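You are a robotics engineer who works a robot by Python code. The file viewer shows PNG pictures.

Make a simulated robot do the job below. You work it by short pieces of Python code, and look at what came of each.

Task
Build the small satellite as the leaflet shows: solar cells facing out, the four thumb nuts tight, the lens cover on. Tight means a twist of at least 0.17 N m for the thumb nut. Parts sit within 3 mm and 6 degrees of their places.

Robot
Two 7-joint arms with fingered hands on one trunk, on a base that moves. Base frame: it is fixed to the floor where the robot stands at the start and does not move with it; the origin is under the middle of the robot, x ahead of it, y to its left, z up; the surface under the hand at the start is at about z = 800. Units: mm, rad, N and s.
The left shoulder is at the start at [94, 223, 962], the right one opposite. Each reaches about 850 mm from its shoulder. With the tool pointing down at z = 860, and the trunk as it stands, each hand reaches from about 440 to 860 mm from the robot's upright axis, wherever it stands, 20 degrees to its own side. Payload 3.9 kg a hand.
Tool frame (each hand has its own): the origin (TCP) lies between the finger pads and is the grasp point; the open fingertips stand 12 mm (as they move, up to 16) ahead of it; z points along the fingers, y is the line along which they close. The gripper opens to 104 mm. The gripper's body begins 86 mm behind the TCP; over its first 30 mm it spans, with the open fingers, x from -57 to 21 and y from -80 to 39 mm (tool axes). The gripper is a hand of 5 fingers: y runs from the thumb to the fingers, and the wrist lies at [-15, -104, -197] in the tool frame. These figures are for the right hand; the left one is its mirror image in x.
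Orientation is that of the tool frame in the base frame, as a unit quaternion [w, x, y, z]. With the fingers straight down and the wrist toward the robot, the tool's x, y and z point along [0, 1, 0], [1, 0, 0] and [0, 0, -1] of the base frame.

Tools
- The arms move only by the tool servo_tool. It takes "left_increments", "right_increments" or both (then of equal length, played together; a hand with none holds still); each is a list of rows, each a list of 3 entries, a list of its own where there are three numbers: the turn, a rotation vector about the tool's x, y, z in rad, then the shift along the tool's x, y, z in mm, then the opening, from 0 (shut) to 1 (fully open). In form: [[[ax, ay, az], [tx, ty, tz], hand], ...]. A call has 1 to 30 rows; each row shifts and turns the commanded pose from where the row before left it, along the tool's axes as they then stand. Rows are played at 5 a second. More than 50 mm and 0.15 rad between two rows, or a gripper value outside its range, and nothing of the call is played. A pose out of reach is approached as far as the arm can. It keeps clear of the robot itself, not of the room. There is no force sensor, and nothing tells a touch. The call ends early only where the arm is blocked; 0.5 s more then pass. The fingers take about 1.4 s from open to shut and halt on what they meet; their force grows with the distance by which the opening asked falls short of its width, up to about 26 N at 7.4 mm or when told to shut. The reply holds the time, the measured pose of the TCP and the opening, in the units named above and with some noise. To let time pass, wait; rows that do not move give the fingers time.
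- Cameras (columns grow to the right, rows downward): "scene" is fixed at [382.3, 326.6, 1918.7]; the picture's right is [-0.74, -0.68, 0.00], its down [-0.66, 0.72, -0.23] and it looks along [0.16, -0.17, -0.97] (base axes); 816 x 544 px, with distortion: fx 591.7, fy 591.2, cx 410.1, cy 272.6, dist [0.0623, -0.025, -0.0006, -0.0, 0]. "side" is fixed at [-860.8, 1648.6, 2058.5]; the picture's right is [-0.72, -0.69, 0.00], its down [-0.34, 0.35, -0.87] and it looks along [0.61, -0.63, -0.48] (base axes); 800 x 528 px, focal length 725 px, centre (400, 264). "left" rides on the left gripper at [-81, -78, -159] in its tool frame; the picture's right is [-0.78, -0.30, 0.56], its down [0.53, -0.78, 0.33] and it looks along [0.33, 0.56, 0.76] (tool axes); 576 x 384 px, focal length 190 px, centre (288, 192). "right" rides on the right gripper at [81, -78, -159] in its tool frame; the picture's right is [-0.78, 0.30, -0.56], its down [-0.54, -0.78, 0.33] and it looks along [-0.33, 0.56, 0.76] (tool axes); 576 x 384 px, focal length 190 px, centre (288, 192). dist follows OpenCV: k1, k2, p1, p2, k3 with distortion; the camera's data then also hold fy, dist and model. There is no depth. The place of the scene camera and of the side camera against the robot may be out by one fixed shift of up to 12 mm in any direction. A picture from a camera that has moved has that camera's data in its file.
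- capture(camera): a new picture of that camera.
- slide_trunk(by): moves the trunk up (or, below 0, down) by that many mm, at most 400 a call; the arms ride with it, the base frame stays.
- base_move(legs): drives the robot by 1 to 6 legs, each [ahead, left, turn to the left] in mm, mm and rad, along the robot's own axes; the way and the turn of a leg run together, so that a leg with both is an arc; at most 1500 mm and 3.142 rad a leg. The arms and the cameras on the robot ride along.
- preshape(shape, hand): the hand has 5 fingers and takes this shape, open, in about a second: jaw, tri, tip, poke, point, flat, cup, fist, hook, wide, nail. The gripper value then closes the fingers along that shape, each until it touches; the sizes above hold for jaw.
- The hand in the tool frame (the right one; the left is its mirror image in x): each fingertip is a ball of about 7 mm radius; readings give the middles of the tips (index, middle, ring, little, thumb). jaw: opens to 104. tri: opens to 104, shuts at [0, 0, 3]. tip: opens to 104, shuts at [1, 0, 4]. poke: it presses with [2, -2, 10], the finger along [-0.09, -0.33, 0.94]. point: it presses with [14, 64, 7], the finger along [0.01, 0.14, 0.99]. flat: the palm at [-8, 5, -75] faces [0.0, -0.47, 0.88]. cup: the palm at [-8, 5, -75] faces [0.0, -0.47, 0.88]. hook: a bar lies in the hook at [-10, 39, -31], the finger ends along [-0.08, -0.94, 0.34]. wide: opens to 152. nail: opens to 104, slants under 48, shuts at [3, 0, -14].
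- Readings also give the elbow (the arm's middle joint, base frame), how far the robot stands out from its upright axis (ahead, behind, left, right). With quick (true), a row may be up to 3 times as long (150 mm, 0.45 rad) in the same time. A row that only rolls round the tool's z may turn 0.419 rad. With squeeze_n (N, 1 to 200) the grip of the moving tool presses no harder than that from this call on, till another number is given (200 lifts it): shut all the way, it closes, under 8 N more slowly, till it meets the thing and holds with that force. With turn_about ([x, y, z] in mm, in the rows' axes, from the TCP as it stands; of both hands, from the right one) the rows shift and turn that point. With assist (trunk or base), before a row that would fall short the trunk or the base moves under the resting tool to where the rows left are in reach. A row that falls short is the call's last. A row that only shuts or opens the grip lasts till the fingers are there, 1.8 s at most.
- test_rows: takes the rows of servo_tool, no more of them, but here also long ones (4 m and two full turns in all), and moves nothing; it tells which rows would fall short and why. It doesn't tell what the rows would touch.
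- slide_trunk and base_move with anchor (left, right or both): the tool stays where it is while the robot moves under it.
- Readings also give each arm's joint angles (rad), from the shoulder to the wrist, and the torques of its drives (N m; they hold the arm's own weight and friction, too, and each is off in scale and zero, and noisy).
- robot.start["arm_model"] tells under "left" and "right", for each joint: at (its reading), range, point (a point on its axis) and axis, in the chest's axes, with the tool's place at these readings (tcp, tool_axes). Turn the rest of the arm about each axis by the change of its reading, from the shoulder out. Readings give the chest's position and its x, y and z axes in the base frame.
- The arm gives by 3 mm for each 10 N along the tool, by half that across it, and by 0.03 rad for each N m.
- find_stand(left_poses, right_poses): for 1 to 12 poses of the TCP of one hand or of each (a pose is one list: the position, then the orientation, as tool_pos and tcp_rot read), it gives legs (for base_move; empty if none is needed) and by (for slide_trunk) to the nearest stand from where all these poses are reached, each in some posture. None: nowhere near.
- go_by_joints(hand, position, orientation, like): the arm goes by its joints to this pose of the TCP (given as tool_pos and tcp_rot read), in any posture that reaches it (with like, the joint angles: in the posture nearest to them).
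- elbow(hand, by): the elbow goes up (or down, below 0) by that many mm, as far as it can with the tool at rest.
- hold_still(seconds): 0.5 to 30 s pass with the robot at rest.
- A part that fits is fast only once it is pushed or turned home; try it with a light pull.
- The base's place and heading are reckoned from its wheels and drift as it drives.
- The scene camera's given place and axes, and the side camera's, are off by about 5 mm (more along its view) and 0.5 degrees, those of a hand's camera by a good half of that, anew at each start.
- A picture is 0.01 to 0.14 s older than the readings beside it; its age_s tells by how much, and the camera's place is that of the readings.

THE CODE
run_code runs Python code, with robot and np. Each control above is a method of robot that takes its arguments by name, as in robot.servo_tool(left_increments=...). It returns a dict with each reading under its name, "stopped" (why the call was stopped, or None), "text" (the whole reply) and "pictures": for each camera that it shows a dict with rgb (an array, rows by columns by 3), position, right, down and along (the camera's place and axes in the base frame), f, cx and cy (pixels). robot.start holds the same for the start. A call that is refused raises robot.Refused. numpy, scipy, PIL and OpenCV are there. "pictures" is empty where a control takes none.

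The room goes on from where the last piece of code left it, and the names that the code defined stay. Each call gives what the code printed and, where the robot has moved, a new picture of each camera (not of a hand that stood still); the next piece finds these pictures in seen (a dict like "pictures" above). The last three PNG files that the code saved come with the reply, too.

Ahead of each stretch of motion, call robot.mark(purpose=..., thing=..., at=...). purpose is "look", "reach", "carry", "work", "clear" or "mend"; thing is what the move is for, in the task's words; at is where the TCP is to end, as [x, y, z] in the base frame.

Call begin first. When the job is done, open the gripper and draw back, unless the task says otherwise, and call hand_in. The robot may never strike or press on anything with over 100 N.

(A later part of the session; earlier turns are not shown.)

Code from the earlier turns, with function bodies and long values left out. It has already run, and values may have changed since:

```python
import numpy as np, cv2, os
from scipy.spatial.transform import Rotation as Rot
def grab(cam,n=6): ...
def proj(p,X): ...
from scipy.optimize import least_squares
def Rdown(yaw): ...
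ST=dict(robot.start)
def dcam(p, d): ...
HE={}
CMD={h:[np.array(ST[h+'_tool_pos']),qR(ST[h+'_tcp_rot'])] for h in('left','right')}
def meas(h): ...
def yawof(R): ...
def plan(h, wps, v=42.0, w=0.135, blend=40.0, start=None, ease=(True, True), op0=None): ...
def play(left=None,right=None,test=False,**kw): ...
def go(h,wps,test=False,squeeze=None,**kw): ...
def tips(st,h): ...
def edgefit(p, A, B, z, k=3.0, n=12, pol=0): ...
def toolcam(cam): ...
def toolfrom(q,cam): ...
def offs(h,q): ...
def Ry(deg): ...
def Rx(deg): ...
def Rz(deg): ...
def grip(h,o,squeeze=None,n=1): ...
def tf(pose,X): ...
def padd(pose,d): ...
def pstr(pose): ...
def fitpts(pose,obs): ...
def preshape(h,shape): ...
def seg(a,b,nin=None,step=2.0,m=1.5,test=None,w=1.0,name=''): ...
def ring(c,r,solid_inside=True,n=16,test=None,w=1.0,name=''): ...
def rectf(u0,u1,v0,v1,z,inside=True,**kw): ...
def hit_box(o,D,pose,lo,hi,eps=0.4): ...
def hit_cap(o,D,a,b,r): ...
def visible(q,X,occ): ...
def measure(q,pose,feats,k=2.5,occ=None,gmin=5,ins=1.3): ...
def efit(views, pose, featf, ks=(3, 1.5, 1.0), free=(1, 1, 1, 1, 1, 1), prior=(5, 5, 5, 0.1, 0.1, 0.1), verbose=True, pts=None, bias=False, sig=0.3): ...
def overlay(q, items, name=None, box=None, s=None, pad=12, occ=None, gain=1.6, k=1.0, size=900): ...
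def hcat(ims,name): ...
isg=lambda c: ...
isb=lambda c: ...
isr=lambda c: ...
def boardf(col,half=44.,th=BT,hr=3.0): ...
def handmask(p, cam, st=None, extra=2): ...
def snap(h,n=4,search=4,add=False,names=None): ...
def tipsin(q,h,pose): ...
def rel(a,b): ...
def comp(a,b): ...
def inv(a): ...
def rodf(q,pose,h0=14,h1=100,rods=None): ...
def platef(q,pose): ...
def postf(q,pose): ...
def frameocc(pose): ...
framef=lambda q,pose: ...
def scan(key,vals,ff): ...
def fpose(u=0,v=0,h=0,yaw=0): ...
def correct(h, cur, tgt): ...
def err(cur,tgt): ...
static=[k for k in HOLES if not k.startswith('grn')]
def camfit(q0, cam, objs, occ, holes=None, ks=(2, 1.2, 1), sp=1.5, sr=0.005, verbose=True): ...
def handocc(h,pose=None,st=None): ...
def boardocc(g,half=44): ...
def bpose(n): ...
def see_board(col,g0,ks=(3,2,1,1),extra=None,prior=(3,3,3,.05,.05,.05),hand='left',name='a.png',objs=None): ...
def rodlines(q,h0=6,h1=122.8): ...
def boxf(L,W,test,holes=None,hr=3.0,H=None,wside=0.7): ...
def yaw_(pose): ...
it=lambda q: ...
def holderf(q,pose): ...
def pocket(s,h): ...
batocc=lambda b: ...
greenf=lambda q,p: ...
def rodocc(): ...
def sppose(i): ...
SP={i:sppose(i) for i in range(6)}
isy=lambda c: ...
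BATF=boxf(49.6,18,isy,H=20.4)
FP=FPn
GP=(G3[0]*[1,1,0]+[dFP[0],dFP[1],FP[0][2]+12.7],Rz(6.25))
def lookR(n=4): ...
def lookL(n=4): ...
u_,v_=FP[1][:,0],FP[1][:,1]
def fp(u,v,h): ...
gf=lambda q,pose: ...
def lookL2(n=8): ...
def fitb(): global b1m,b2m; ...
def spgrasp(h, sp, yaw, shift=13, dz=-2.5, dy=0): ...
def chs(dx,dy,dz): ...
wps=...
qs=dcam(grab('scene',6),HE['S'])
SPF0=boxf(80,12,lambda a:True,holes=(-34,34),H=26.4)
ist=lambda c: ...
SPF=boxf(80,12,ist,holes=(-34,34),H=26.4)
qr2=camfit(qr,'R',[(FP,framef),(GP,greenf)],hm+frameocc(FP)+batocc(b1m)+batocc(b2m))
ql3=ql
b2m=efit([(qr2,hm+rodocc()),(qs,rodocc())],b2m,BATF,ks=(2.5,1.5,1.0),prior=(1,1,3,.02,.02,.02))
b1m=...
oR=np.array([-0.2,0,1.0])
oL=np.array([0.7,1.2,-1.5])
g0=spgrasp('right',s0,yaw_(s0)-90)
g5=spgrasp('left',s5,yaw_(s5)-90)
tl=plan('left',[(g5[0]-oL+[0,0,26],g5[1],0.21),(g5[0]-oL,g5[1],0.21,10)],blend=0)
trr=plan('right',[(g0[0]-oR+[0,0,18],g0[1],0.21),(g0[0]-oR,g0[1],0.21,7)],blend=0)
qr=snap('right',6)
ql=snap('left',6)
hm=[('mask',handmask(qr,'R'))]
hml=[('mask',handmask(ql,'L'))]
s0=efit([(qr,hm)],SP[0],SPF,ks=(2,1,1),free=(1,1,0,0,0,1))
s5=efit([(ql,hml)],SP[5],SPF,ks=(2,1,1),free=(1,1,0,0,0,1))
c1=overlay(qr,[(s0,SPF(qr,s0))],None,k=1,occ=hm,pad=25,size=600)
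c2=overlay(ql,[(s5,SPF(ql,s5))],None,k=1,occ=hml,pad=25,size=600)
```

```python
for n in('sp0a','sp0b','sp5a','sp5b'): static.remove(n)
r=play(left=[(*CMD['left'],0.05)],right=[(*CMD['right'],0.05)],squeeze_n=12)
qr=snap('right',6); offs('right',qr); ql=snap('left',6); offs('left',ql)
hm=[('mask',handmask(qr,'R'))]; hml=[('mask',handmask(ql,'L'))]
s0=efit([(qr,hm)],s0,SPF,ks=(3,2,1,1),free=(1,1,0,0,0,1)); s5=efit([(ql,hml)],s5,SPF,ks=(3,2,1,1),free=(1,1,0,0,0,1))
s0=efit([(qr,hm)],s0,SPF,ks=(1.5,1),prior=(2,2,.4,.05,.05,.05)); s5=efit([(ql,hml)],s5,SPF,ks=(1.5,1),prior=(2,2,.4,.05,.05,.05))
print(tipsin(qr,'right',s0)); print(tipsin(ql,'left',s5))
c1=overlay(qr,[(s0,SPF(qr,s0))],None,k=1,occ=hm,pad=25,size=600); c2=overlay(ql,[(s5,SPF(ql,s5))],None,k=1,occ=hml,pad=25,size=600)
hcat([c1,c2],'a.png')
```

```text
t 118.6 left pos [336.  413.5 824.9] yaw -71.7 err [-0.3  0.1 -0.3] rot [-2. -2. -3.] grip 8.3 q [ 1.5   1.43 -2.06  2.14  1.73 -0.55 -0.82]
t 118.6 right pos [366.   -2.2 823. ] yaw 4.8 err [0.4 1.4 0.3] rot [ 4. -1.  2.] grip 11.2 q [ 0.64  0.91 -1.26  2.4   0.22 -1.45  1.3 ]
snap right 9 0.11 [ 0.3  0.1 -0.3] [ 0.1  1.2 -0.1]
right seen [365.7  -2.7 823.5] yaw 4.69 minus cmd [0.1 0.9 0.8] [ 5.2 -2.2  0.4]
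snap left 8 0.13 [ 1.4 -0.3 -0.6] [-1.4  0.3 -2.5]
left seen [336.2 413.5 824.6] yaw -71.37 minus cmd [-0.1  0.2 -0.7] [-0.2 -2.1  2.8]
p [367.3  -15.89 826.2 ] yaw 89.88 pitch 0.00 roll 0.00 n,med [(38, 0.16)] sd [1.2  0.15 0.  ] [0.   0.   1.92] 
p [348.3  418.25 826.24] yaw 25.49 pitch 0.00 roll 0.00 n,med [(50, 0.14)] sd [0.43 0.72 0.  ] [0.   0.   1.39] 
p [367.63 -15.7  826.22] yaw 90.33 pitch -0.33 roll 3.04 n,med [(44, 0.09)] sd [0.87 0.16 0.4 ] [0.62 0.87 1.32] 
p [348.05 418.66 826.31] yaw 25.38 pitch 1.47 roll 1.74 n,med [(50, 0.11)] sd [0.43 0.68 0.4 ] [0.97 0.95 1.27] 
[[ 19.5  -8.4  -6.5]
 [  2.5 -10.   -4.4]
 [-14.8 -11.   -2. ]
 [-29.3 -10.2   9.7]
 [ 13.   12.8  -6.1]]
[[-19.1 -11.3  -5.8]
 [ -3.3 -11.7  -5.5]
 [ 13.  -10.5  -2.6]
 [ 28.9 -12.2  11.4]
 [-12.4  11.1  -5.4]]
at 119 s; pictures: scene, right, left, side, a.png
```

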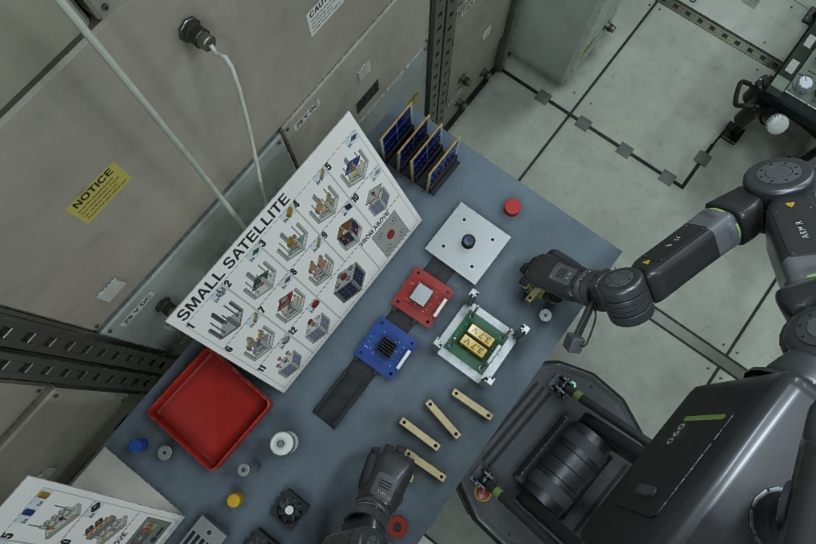

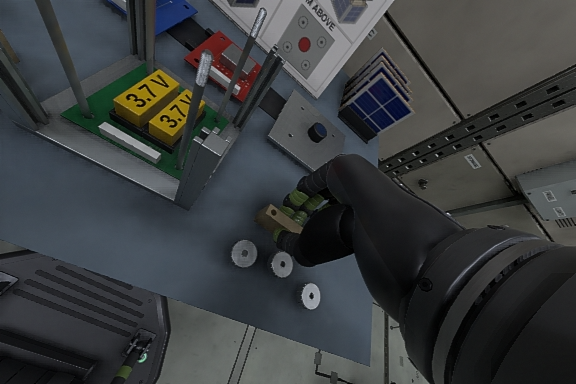

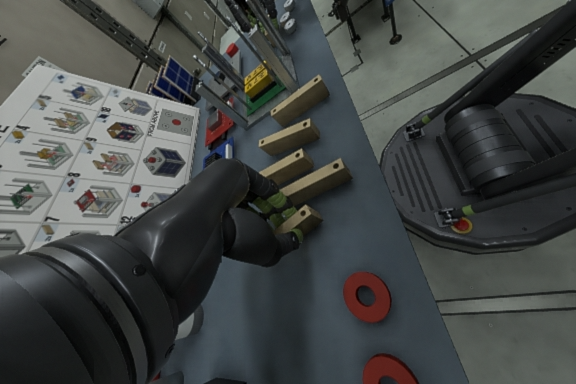

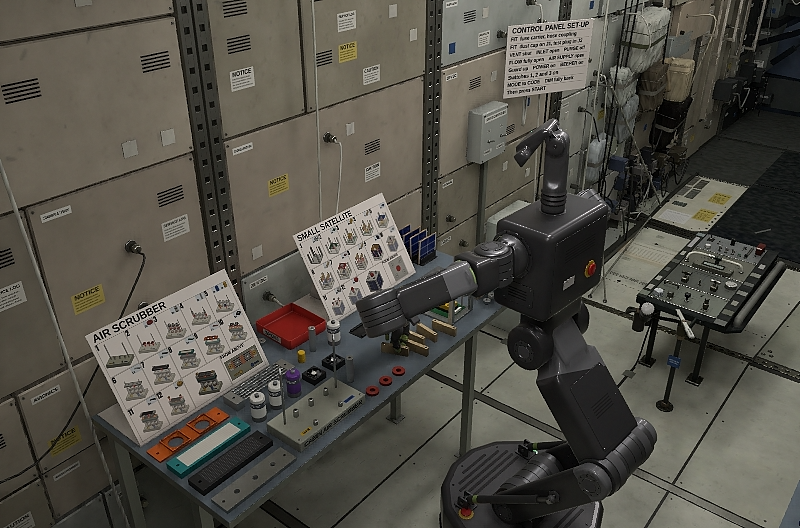

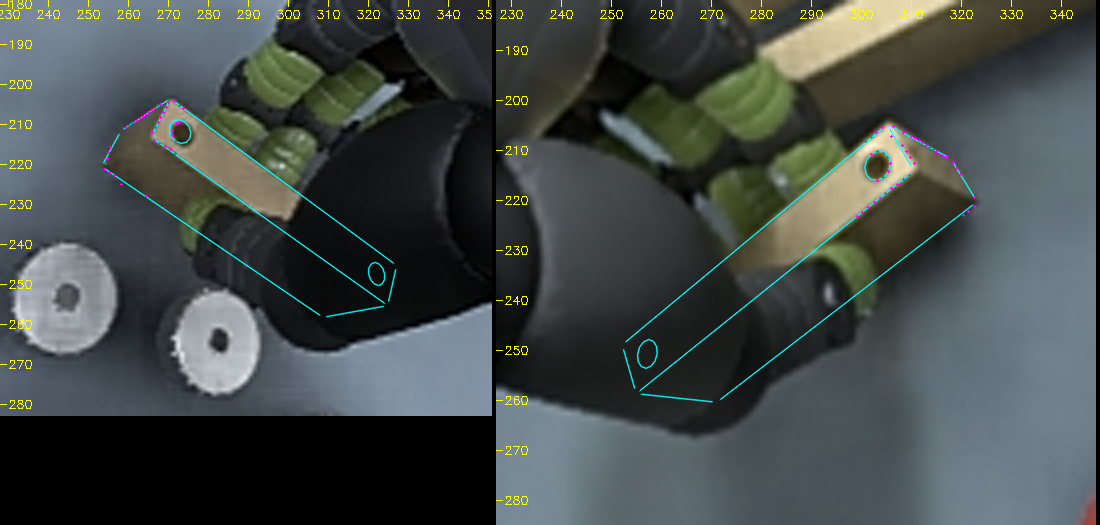

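```python
ist=lambda c:c[0]>c[2]*1.15 and c[1]>c[2]*1.05 and c[0]<c[1]*1.45 and c[0]>c[1]*0.99
SPF=boxf(80,12,ist,holes=(-34,34),H=26.4)
def bodymask(cam):
    m=np.zeros((384,576),np.uint8); poly=np.array([(0,250),(60,236),(115,228),(165,194),(205,163),(228,156),(246,160),(252,180),(244,210),(262,215),(280,236),(300,228),(310,245),(290,268),(262,284),(222,262),(200,305),(178,330),(150,384),(0,384)])
    if cam=='R': poly=np.c_[576-poly[:,0],poly[:,1]-1]
    cv2.fillPoly(m,[poly.astype(np.int32)],1); return [('mask',m>0)]
BM={'L':bodymask('L'),'R':bodymask('R')}
s0=efit([(qr,BM['R'])],(s0[0],Rz(88.5)),SPF,ks=(2,1.5,1),prior=(2,2,.4,.03,.03,.05)); s5=efit([(ql,BM['L'])],s5,SPF,ks=(2,1.5,1),prior=(2,2,.4,.03,.03,.05))
# pose convention: object x along +u when placed
s0=(s0[0],s0[1]@Rz(180))
HELD={'right':rel(toolfrom(qr,'R'),s0),'left':rel(toolfrom(ql,'L'),s5)}
def toolfor(h,tgt,off=(0,0,0),level=True):
    p,R=comp(tgt,inv(HELD[h]))
    if level:
        R=Rdown(yawof(R)); p=tgt[0]-R@HELD[h][0]
    return p-np.array(off),R
tL=toolfor('left',fpose(0,34,122.8+6+26.4),(-0.3,-0.3,-1.0)); tR=toolfor('right',fpose(0,-34,122.8+6+26.4),(1.2,0,0.6))
print(tL[0],yawof(tL[1]),tR[0],yawof(tR[1]))
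pl=CMD['left'][0]; pr=CMD['right'][0]
tl=plan('left',[(pl+[0,0,60],None,None,25),((352,300,958),Rdown(-84),None),(tL[0]+[0,0,3],tL[1],None),(tL[0],tL[1],None,10)],blend=[25,40,3])
trr=plan('right',[(pr+[0,0,22],None,None,15),((374,2,885),tR[1],None)],blend=[8])
for t in tl: print(rel(FP,(t[0],t[1]))[0].round(0),round(yawof(t[1])),end=' | ')
play(left=tl,right=trr,test=True)
c1=overlay(qr,[(s0,SPF(qr,s0))],None,k=1,occ=BM['R'],pad=25,size=600); c2=overlay(ql,[(s5,SPF(ql,s5))],None,k=1,occ=BM['L'],pad=25,size=600)
hcat([c1,c2],'a.png')
```

```text
p [367.35 -16.02 826.22] yaw 90.91 pitch -1.99 roll 2.55 n,med [(94, 0.11)] sd [0.26 0.17 0.38] [0.62 0.62 0.48] 
p [348.01 418.62 826.4 ] yaw 25.05 pitch 1.82 roll 2.39 n,med [(89, 0.11)] sd [0.24 0.22 0.39] [0.62 0.65 0.46] 
[370.35378251 178.05668989 954.21499305] -90.41868712965902 [375.72586948 108.22208048 951.65647126] 99.78793038622395
[-22. 272.  33.] -72 | [-22. 272.  54.] -72 | [-22. 270.  76.] -72 | [-21. 248. 101.] -74 | [-20. 215. 122.] -78 | [-19. 183. 142.] -81 | [-18. 147. 155.] -85 | [-16. 109. 158.] -87 | [-14.  71. 158.] -89 | [-13.  36. 157.] -90 | [-13.  35. 154.] -90 | 16 rows; every row is in reach
left fingertips at the last pose, as now bent (base frame): [[364.0, 165.0, 949.0], [380.0, 167.0, 949.0], [397.0, 169.0, 952.0], [413.0, 169.0, 965.0], [369.0, 188.0, 950.0]]
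right fingertips at the last pose, as now bent (base frame): [[367.0, 12.0, 881.0], [384.0, 14.0, 882.0], [400.0, 16.0, 885.0], [415.0, 18.0, 897.0], [375.0, -9.0, 883.0]]
at 119 s; pictures: scene, side, a.png
```

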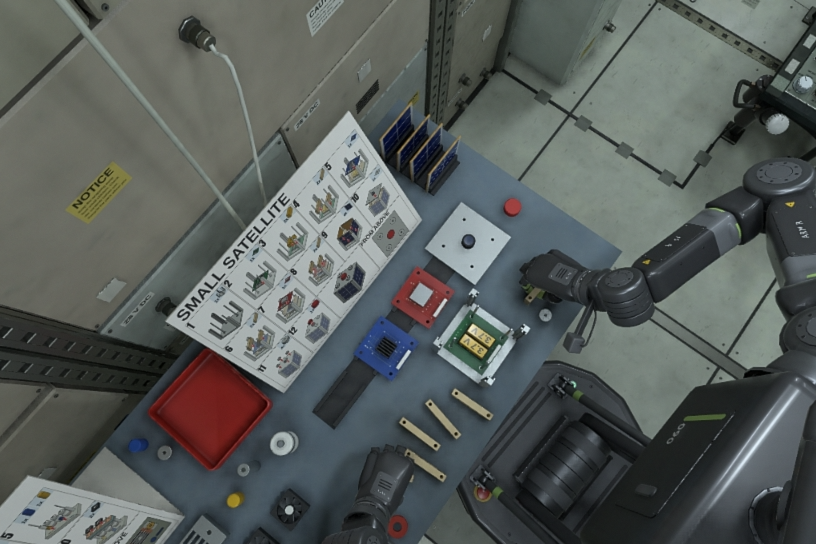

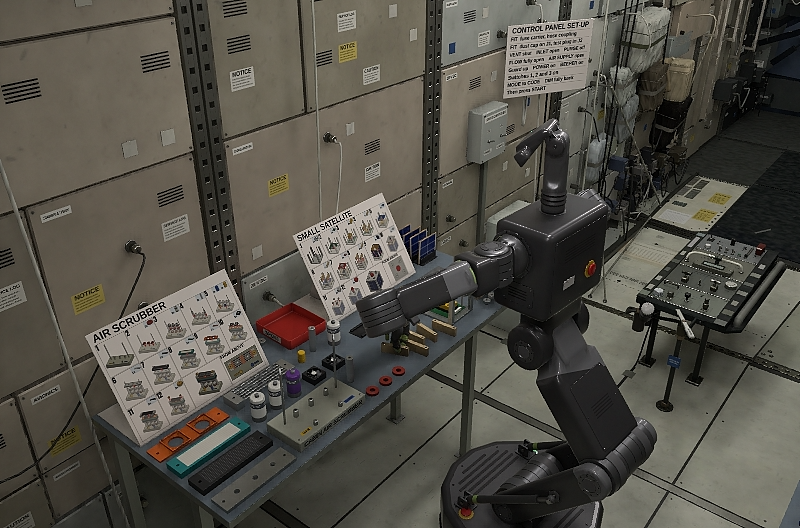

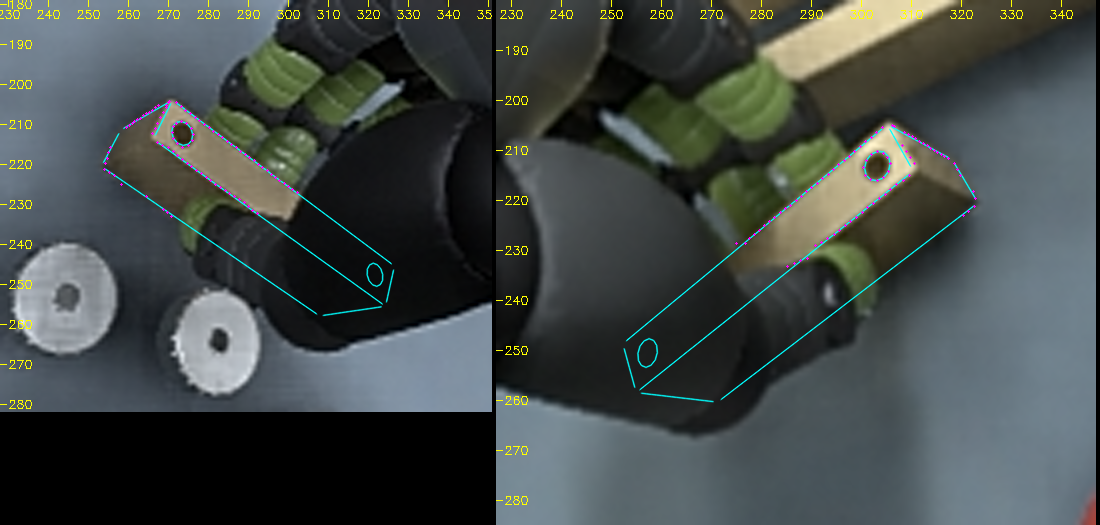

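```python
trr=plan('right',[(pr+[0,0,22],None,None,15),((374,2,885),Rdown(101),None)],blend=[8])
robot.mark(purpose='carry',thing='spacer',at=[float(x) for x in fp(-13,35,47)])
play(left=tl,right=trr)
def look2(objs=None,occ=[],n=6):
    out={}
    for h in('left','right'):
        q=snap(h,n); c=h[0].upper(); hm=[('mask',handmask(q,c))]
        q2=camfit(q,c,objs or [(FP,framef)],hm+frameocc(FP)+occ); q2['st']=q['st']; offs(h,q2); out[h]=q2
    return out['left'],out['right']
spocc=lambda s:[('box',s,(-40,-6,-26.4),(40,6,0))]
s5=comp(meas('left'),HELD['left'])
ql,qr=look2(occ=spocc(s5))
s5=comp(toolfrom(ql,'L'),HELD['left']); err(s5,fpose(0,34,122.8+26.4))
c1=overlay(qr,[(s5,SPF(qr,s5)),(FP,rodf(qr,FP,100,122.8))],None,k=0,pad=15,size=700); c2=overlay(ql,[(s5,SPF(ql,s5)),(FP,rodf(ql,FP,100,122.8))],None,k=0,pad=15,size=700)
hcat([c1,c2],'a.png')
```

```text
t 123.1 left pos [370.5 176.7 952.8] yaw -90.6 err [ 0.1 -1.4 -1.4] rot [-2.  0. -3.] grip 9.0 q [ 1.77  0.7  -1.89  2.13  1.73 -0.69 -0.26]
t 123.1 right pos [373.8   1.7 885.9] yaw 101.0 err [-0.2 -0.3  0.9] rot [6. 1. 0.] grip 9.4 q [ 1.13  1.02 -1.34  2.04  1.76 -1.07 -0.9 ]
snap left 13 0.06 [ 0.3  0.3 -0.6] [0.2 0.7 0.1]
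camfit L edges 275 0.23 holes 12 moved [ 0.68 -0.78  0.69]
left seen [371.4 177.4 952.8] yaw -90.45 minus cmd [ 1.  -0.6 -1.4] [-0.2  2.9 -0.5]
snap right 10 0.15 [-0.   1.   0.7] [1.4 0.3 0.7]
camfit R edges 182 0.16 holes 10 moved [0.58 0.15 0.38]
right seen [375.1   1.1 885.8] yaw 100.98 minus cmd [ 1.1 -0.9  0.8] [ 5.1  4.9 -0.3]
  error u,v,h [ 1.31 -0.49  5.58] rot deg [ 2.46  2.09 -0.08]
at 123 s; pictures: scene, right, left, side, a.png
```

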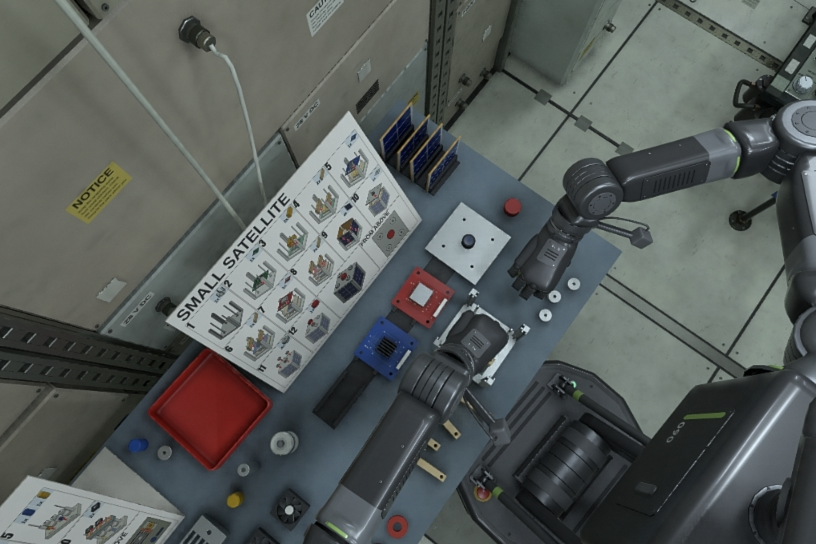

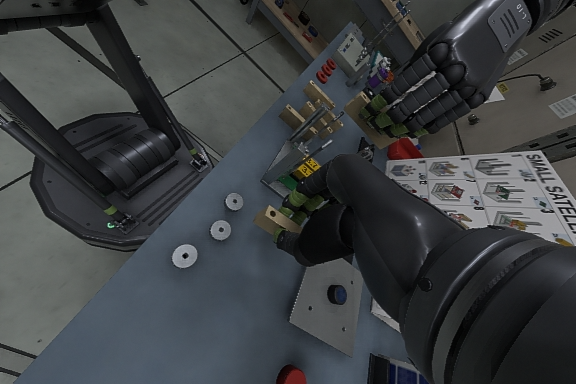

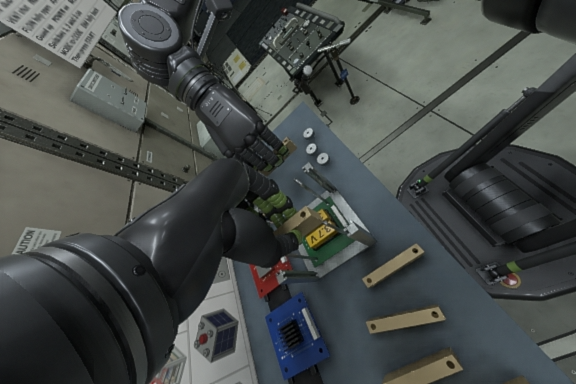

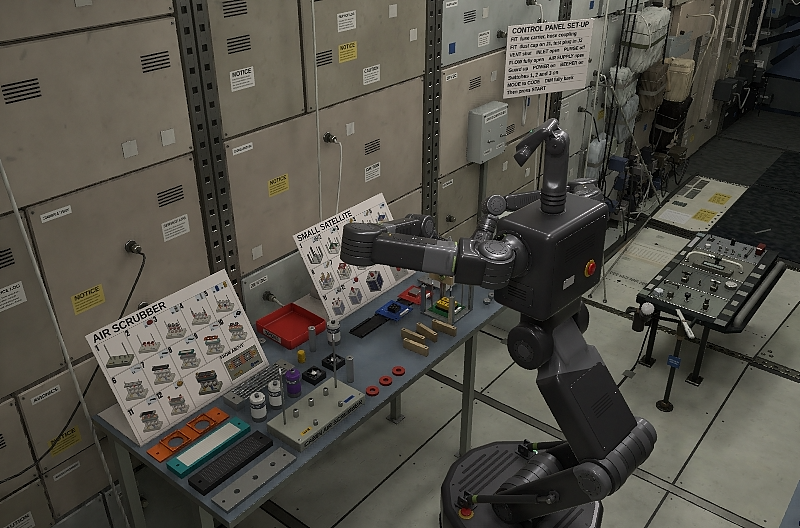

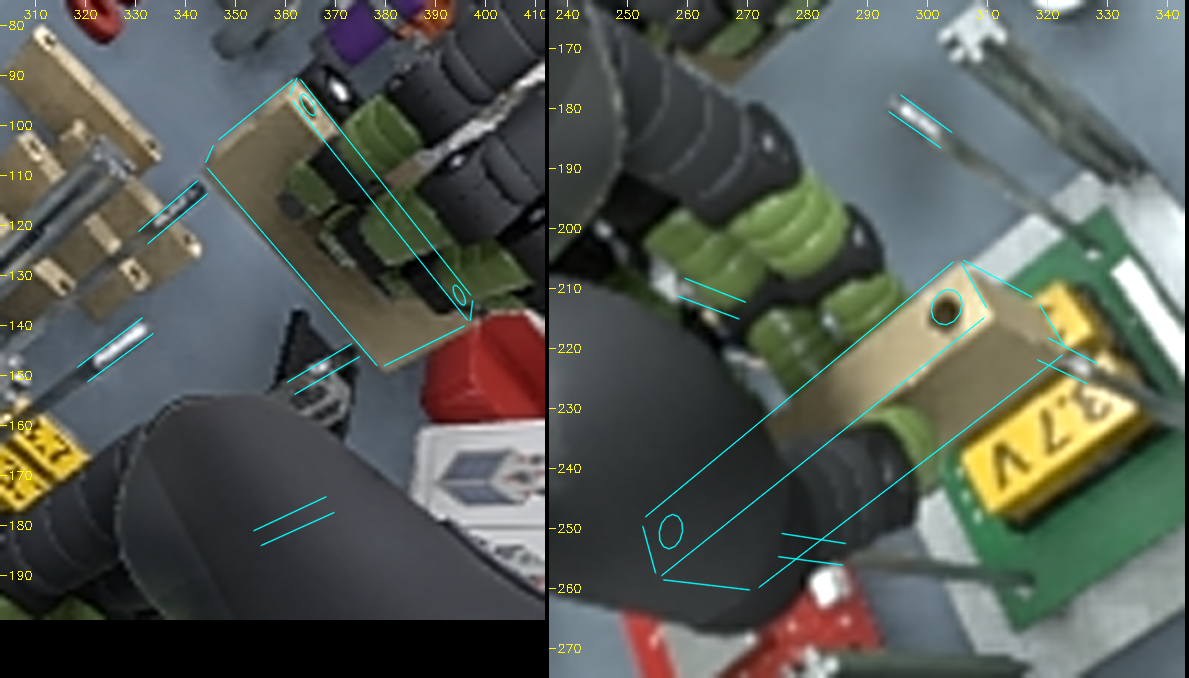

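```python
def fitsp(s,ql,qr,show_=True,prior=(1.5,1.5,1.5,.04,.04,.04),extra=[]):
    vs=[(ql,BM['L']+extra),(qr,BM['R']+extra)]
    s=efit(vs,s,SPF,ks=(2,1.5,1,1),prior=prior,bias=True)
    if show_:
        hcat([overlay(q,[(s,SPF(q,s)),(FP,rodf(q,FP,100,122.8))],None,k=1,occ=o,pad=8,size=700) for q,o in vs],'a.png')
    return s
def holes(s,v):
    T=np.array([[-34,0,-26.4],[34,0,-26.4],[-34,0,0],[34,0,0.]]); P=(tf(s,T)-FP[0])@FP[1]
    print(' bottom holes minus rod tips',(P[:2]-[[-34,v,122.8],[34,v,122.8]]).round(2).tolist(),' top',(P[2:,:2]-[[-34,v],[34,v]]).round(2).tolist())
s5=fitsp(s5,ql,qr); err(s5,fpose(0,34,122.8+26.4)); holes(s5,34)
# rod tips as seen
for q,c in((ql,'L'),(qr,'R')):
    for rod in[(-34,34),(34,34),(-34,-34)]:
        m=measure(q,FP,rodf(q,FP,80,119,[rod]),1.5,BM[c]+spocc(s5)+frameocc(FP))
        if m:
            X,E,N=[np.array([x[i] for x in m]) for i in range(3)]; e=E-proj(q,tf(FP,X)); n0=N[0]; print(c,rod,len(m),np.round(np.median(e@n0),2),n0.round(2))
```

```text
p [384.87 178.71 954.56] yaw 5.40 pitch 0.63 roll -0.63 n,med [(79, 0.16), (131, 0.44)] sd [0.09 0.17 0.1 ] [0.63 0.2  0.33] ('bias', array([-0.05,  0.4 ]))
  error u,v,h [ 1.96 -0.21  5.55] rot deg [-0.63  0.64 -0.6 ]
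 bottom holes minus rod tips [[1.67, -0.14, 5.93], [1.66, -0.85, 5.18]]  top [[1.96, 0.15], [1.96, -0.57]]
L (-34, 34) 27 -0.06 [-0.43  0.9 ]
L (-34, -34) 28 -0.02 [-0.57  0.82]
R (-34, 34) 27 0.15 [-0.65 -0.76]
R (34, 34) 19 0.19 [-0.51 -0.86]
R (-34, -34) 28 0.04 [-0.61 -0.8 ]
at 123 s; pictures: a.png
```

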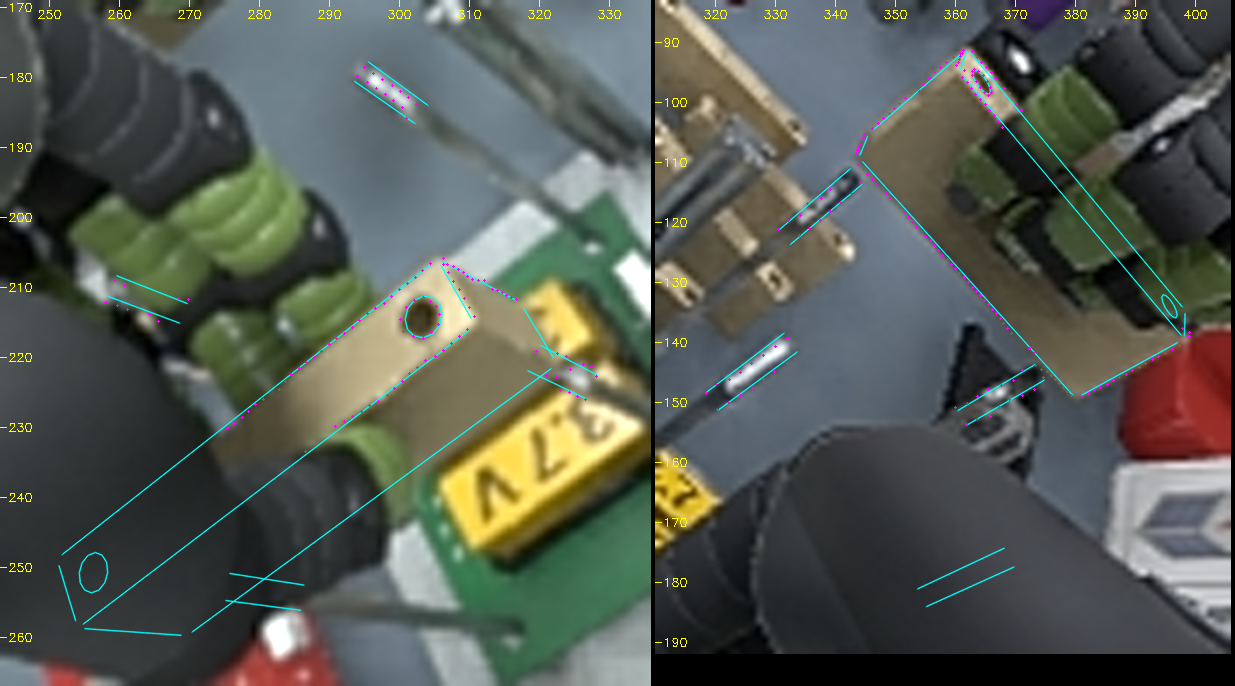

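```python
qs=dcam(grab('scene',8),HE['S'])
def fitdims(items,L,W,H,k=1.2,fixtable=True):
    # items: (pose, views, onTable)
    D=[]
    for j,(s,vs,tab) in enumerate(items):
        ff=boxf(L,W,ist,holes=None,H=H)
        for q,o in vs:
            m=measure(q,s,ff(q,s),k,o)
            if m: D.append((j,q,*[np.array([x[i] for x in m]) for i in range(4)]))
    def f(x):
        r=[]
        for j,q,X,E,N,w in D:
            d=x[3+6*j:9+6*j]; ps=padd(items[j][0],d); Xs=X*[x[0]/L,x[1]/W,x[2]/H]
            e=((proj(q,tf(ps,Xs))-E)*N).sum(1)/0.25; r.append(e/(1+(e/1.2)**2)**.4*w)
        for j,(s,vs,tab) in enumerate(items):
            d=x[3+6*j:9+6*j]; r.append(d/([3,3,3,1e-4,1e-4,.05] if tab else [3,3,3,.05,.05,.05]))
        return np.concatenate(r)
    s=least_squares(f,np.r_[L,W,H,np.zeros(6*len(items))],x_scale='jac'); C=np.linalg.inv(s.jac.T@s.jac)
    print('dims',s.x[:3].round(2),np.sqrt(np.diag(C))[:3].round(2))
    out=[padd(it[0],s.x[3+6*j:9+6*j]) for j,it in enumerate(items)]
    for o in out: print(pstr(o))
    return out
oth=lambda i:[x for j in(1,2,3,4) if j!=i for x in spocc(SP[j])]
items=[(SP[i],[(ql,BM['L']+oth(i)),(qr,BM['R']+oth(i)+frameocc(FP)+rodocc())],True) for i in(1,2,3)]
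fitdims(items,80,12,26.4); 
o=fitdims([(s5,[(ql,BM['L']),(qr,BM['R'])],False)],80,12,26.4); holes(o[0],34)
```

```text
dims [81.6  11.99 27.61] [0.1  0.04 0.19]
p [318.96 236.45 826.69] yaw 8.18 pitch -0.00 roll 0.00
p [340.48 290.74 826.49] yaw -5.82 pitch 0.00 roll 0.00
p [353.84 337.77 826.19] yaw 6.93 pitch -0.00 roll 0.00
dims [81.86 12.13 27.67] [0.19 0.15 0.13]
p [385.32 179.19 954.8 ] yaw 6.08 pitch 0.47 roll 1.82
 bottom holes minus rod tips [[2.24, 1.01, 6.08], [2.23, 1.1, 5.51]]  top [[2.46, 0.17], [2.45, 0.26]]
at 123 s; pictures: none, as the robot has not moved
```

```python
ist=lambda c:c[0]>c[2]*1.15 and c[1]>c[2]*1.05 and c[0]<c[1]*1.45 and c[0]>c[1]*0.99 and c[2]>0.38*c[0]
SH=27.1
def mkSPF(L=81.8,W=12,H=27.1):
    base=boxf(L,W,ist,holes=(-34,34),H=H)
    def ff(q,pose):
        F=base(q,pose); c=(q['position']-pose[0])@pose[1]
        # the inner vertical edge between end face and side face, where it has contrast
        a=np.sign(c[0])*L/2; b=np.sign(c[1])*W/2
        if abs(c[0])>L/2+20 and abs(c[1])>W/2+20: F.append(seg((a,b,0),(a,b,-H),None,step=1.5,test=lambda x,y:ist(x) and ist(y),w=.7,name='inner'))
        return F
    return ff
SPF=mkSPF()
spocc=lambda s:[('box',s,(-41,-6,-27),(41,6,0))]
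def holes(s,v):
    T=np.array([[-34,0,-SH],[34,0,-SH],[-34,0,0],[34,0,0.]]); P=(tf(s,T)-FP[0])@FP[1]
    print(' bottom holes minus rod tips',(P[:2]-[[-34,v,122.8],[34,v,122.8]]).round(2).tolist(),' top',(P[2:,:2]-[[-34,v],[34,v]]).round(2).tolist())
for i in(1,2,3):
    efit([(ql,BM['L']+oth(i)),(qr,BM['R']+oth(i)+frameocc(FP)+rodocc())],SP[i],SPF,ks=(1.5,1,1),prior=(1.5,1.5,1.5,.04,.04,.04),bias=True)
for st in(o[0],s5):
    s=fitsp(st,ql,qr); holes(s,34)
s5=s
o=fitdims([(s5,[(ql,BM['L']),(qr,BM['R'])],False)],81.8,12,27.1); holes(o[0],34)
```

```text
p [318.8  236.43 826.72] yaw 8.32 pitch 0.11 roll -3.84 n,med [(174, 0.07), (153, 0.23)] sd [0.08 0.04 0.09] [0.31 0.2  0.06] ('bias', array([0.01, 0.16]))
p [340.51 290.75 826.35] yaw -5.79 pitch 0.12 roll 0.44 n,med [(207, 0.11), (127, 0.1)] sd [0.07 0.04 0.12] [0.31 0.22 0.08] ('bias', array([-0.  ,  0.05]))
p [353.72 337.73 826.15] yaw 6.81 pitch -0.11 roll -0.02 n,med [(141, 0.11), (115, 0.14)] sd [0.08 0.07 0.14] [0.25 0.24 0.11] ('bias', array([-0.06,  0.09]))
p [385.38 179.14 954.53] yaw 6.10 pitch 0.75 roll 1.94 n,med [(110, 0.13), (144, 0.18)] sd [0.07 0.13 0.08] [0.34 0.16 0.23] ('bias', array([0.05, 0.12]))
 bottom holes minus rod tips [[2.15, 1.02, 5.28], [2.15, 1.14, 4.39]]  top [[2.51, 0.11], [2.5, 0.22]]
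p [385.37 179.15 954.53] yaw 6.10 pitch 0.75 roll 1.88 n,med [(110, 0.14), (144, 0.17)] sd [0.07 0.13 0.08] [0.34 0.15 0.23] ('bias', array([0.05, 0.12]))
 bottom holes minus rod tips [[2.15, 1.0, 5.28], [2.15, 1.11, 4.39]]  top [[2.51, 0.11], [2.5, 0.23]]
dims [81.8  12.07 27.68] [0.18 0.12 0.13]
p [385.28 179.12 954.84] yaw 5.95 pitch 0.42 roll 1.68
 bottom holes minus rod tips [[2.21, 0.98, 5.39], [2.2, 0.91, 4.89]]  top [[2.4, 0.18], [2.4, 0.12]]
at 123 s; pictures: a.png
```

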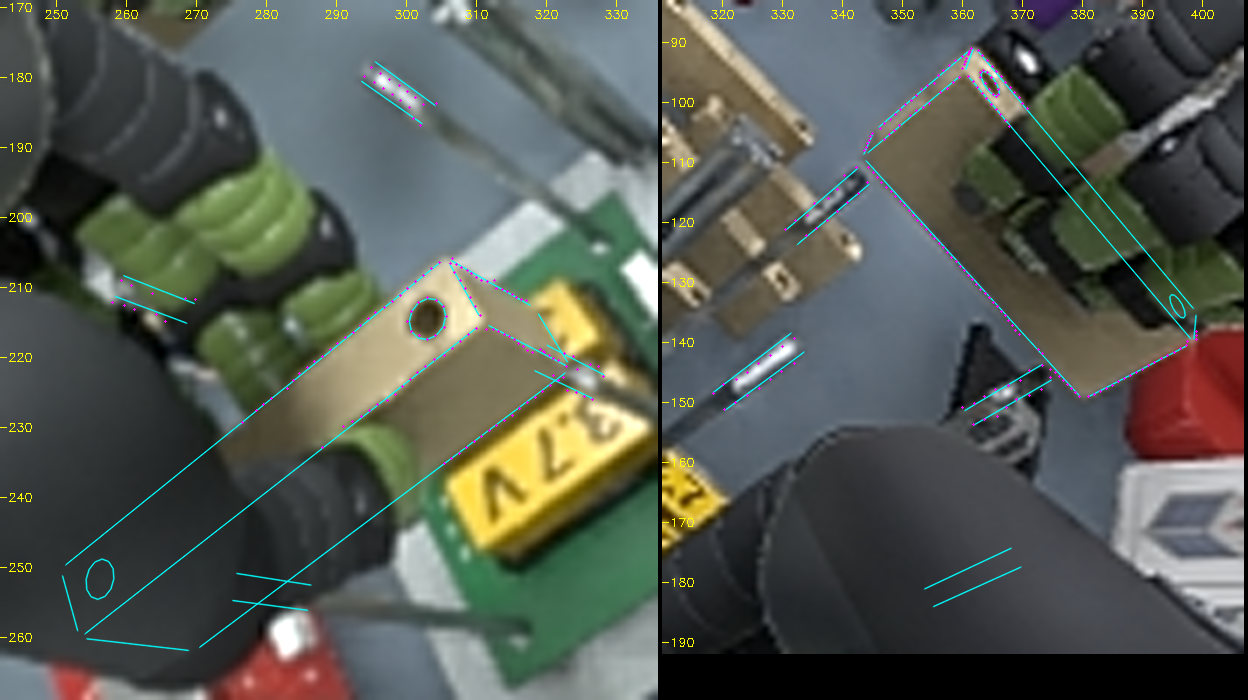

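```python
HELD['left']=rel(toolfrom(ql,'L'),s5)
s5=(s5[0]+[-0.05,-0.03,0.1],s5[1])
p,R=correct('left',s5,fpose(0,34,122.8+SH+2.5))
robot.mark(purpose='carry',thing='spacer',at=[float(x) for x in fp(-13,35,47)])
go('left',[(p,R,None,3),(p-[0,0,7.5],R,None,3)],blend=0.5)
print(ST['left_joint torques'])
ql,qr=look2(occ=spocc(s5))
s5=fitsp(comp(toolfrom(ql,'L'),HELD['left']),ql,qr); holes(s5,34); print(rel(comp(toolfrom(ql,'L'),HELD['left']),s5)[0])
```

```text
t 124.7 left pos [366.7 177.6 941. ] yaw -90.6 err [-1.2 -0.1 -3.1] rot [-1.  3. -1.] grip 8.7 q [ 1.74  0.72 -1.9   2.15  1.67 -0.65 -0.25]
[11.61, -1.6, 6.67, -0.36, 0.11, 0.96, -0.03]
snap left 14 0.13 [ 0.7 -0.1 -0.2] [1.6 0.4 0.6]
camfit L edges 246 0.22 holes 13 moved [ 0.65 -0.7   0.78]
left seen [368.  177.1 942.7] yaw -90.42 minus cmd [ 0.  -0.5 -1.3] [1.9 6.  1.5]
snap right 11 0.16 [0.3 0.7 0.7] [ 0.1 -0.2 -0.2]
camfit R edges 181 0.14 holes 11 moved [0.64 0.12 0.32]
right seen [375.4   1.4 885.8] yaw 101.00 minus cmd [ 1.4 -0.6  0.8] [4.  4.7 0. ]
p [381.8  178.71 944.49] yaw 6.11 pitch -0.47 roll 0.20 n,med [(106, 0.11), (133, 0.14)] sd [0.07 0.13 0.08] [0.35 0.15 0.24] ('bias', array([0.04, 0.05]))
 bottom holes minus rod tips [[-0.87, 0.15, -5.51], [-0.87, 0.27, -4.94]]  top [[-1.1, 0.05], [-1.1, 0.17]]
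[-0.14617971 -0.19001768 -0.07967814]
at 125 s; pictures: scene, left, side, a.png
```

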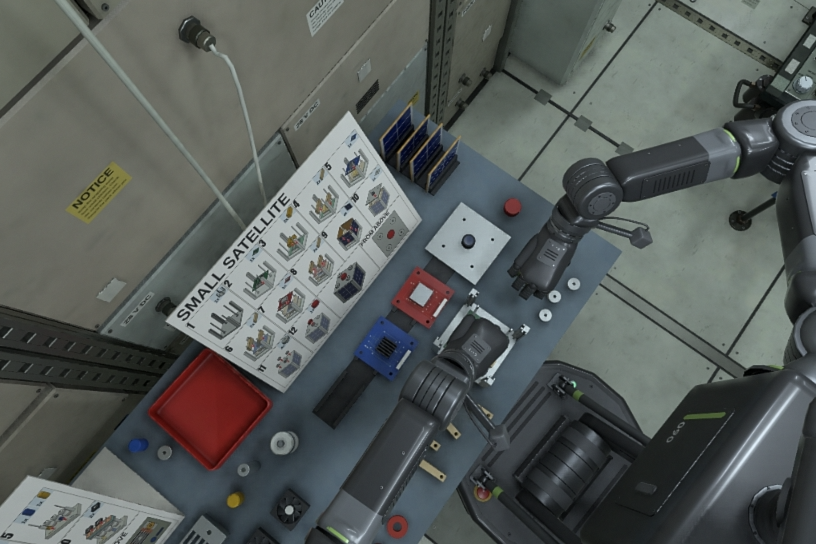

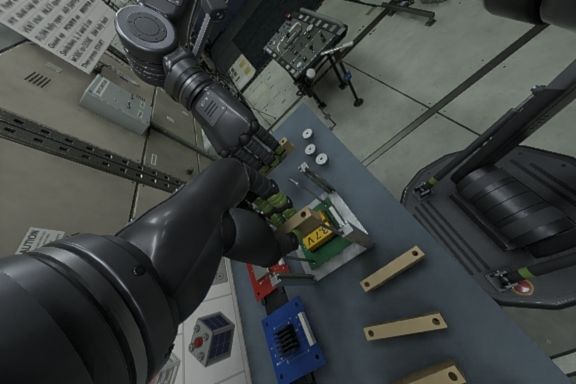

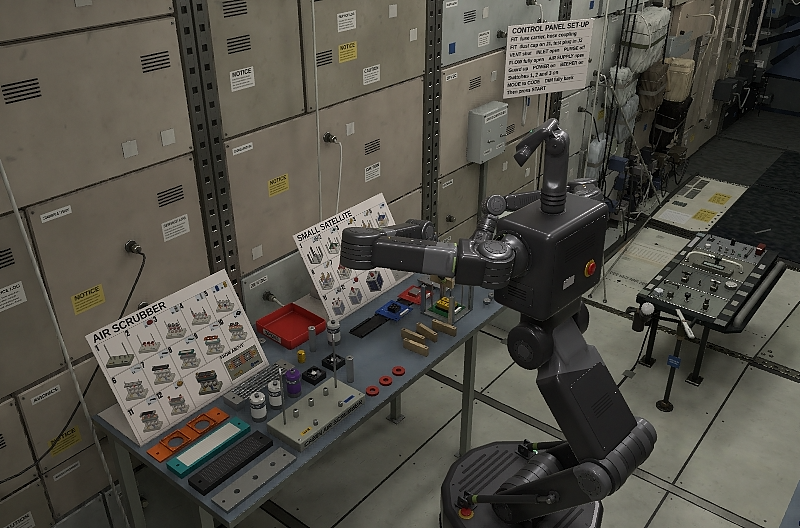

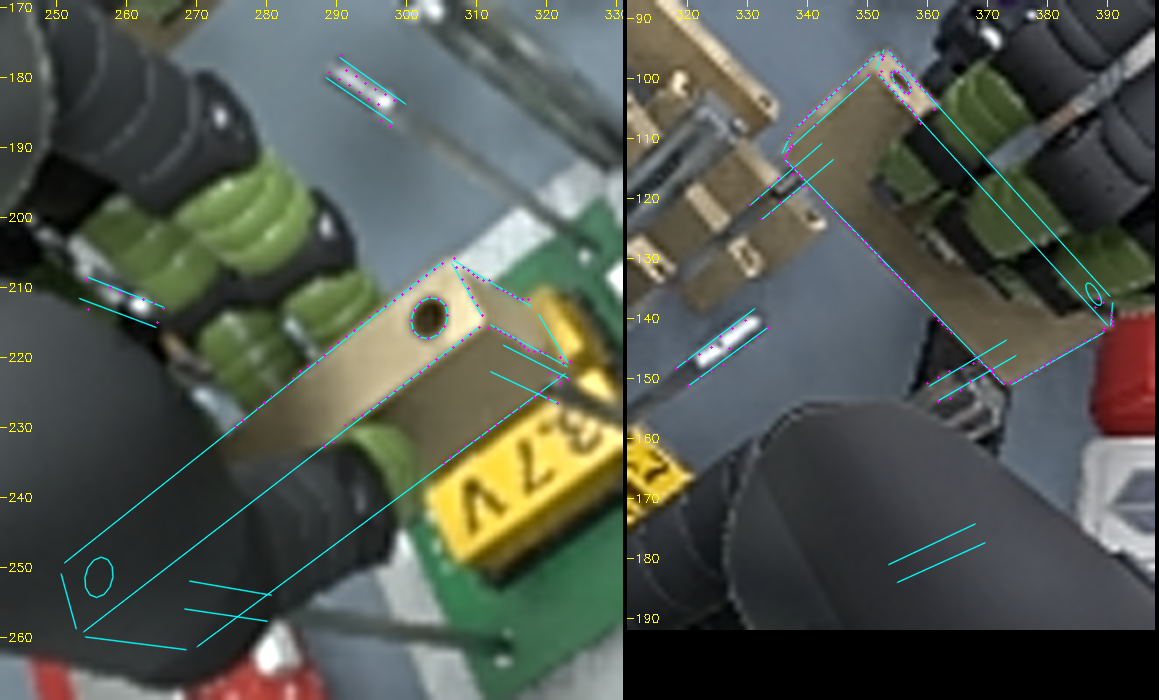

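```python
p,R=CMD['left']; hnow=rel(FP,s5)[0][2]; dz=12.7+SH+12-hnow
R2=Rot.from_rotvec(v_*np.radians(0.3)).as_matrix()@R
go('left',[(p+0.6*u_+[0,0,-10],R2,None,12),(p+0.6*u_+[0,0,dz+12],R2,None,24),(p+0.6*u_+[0,0,dz],R2,None,8)],blend=0)
print(ST['left_joint torques'])
s5=comp(meas('left'),HELD['left'])
ql,qr=look2(occ=spocc(s5))
s5=fitsp(comp(toolfrom(ql,'L'),HELD['left']),ql,qr,extra=frameocc(FP)+batocc(b1m)+batocc(b2m)); err(s5,fpose(0,34,12.7+SH)); print(tipsin(ql,'left',FP))
FPn=efit([(snap('left'),[('mask',handmask(ql,'L'))]+frameocc(FP)+spocc(s5)),(snap('right'),[('mask',handmask(qr,'R'))]+frameocc(FP)+spocc(s5))],FP,framef,ks=(2,1),free=(1,1,0,0,0,1))
```

```text
t 126.4 left pos [367.1 177.8 846.9] yaw -90.5 err [-1.4  0.1 -4.3] rot [ 2. -1.  1.] grip 8.7 q [ 1.55  0.67 -2.01  2.05  1.45 -0.51 -0.25]
[11.1, -1.46, 6.04, 1.76, 0.24, 0.85, 0.08]
snap left 10 0.09 [ 0.6 -0.7 -1.5] [ 1.3 -0.   0.3]
camfit L edges 166 0.24 holes 10 moved [ 0.2  -0.18  0.33]
left seen [367.5 178.1 848.1] yaw -90.46 minus cmd [-1.   0.4 -3.1] [1.3 1.3 0.8]
snap right 9 0.11 [-0.2  1.5  0.4] [ 0.3  1.4 -1.1]
camfit R edges 162 0.18 holes 10 moved [0.55 0.08 0.14]
right seen [375.3   1.3 883.1] yaw 100.96 minus cmd [ 1.3 -0.7 -1.9] [ 6.   3.6 -0.6]
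p [381.68 179.2  849.66] yaw 5.36 pitch 0.27 roll 0.57 n,med [(41, 0.11), (38, 0.11)] sd [0.22 0.45 0.65] [0.49 1.07 0.84] ('bias', array([ 0.01, -0.01]))
  error u,v,h [-1.17  0.6  10.05] rot deg [ 0.57  0.27 -0.65]
[[-22.3  24.1  43.8]
 [ -6.2  23.9  44.5]
 [ 11.   23.6  48.9]
 [ 26.8  22.6  60.9]
 [-13.9  45.3  46. ]]
snap left 10 0.09 [ 0.6 -0.7 -1.5] [1.3 0.  0.2]
snap right 9 0.12 [-0.1  1.6  0.4] [ 0.3  1.4 -1.1]
p [386.   145.63 799.81] yaw 6.38 pitch 0.00 roll 0.00 n,med [(166, 0.11), (171, 0.18)] sd [0.03 0.05 0.  ] [0.   0.   0.05]
at 126 s; pictures: scene, left, side, a.png
```

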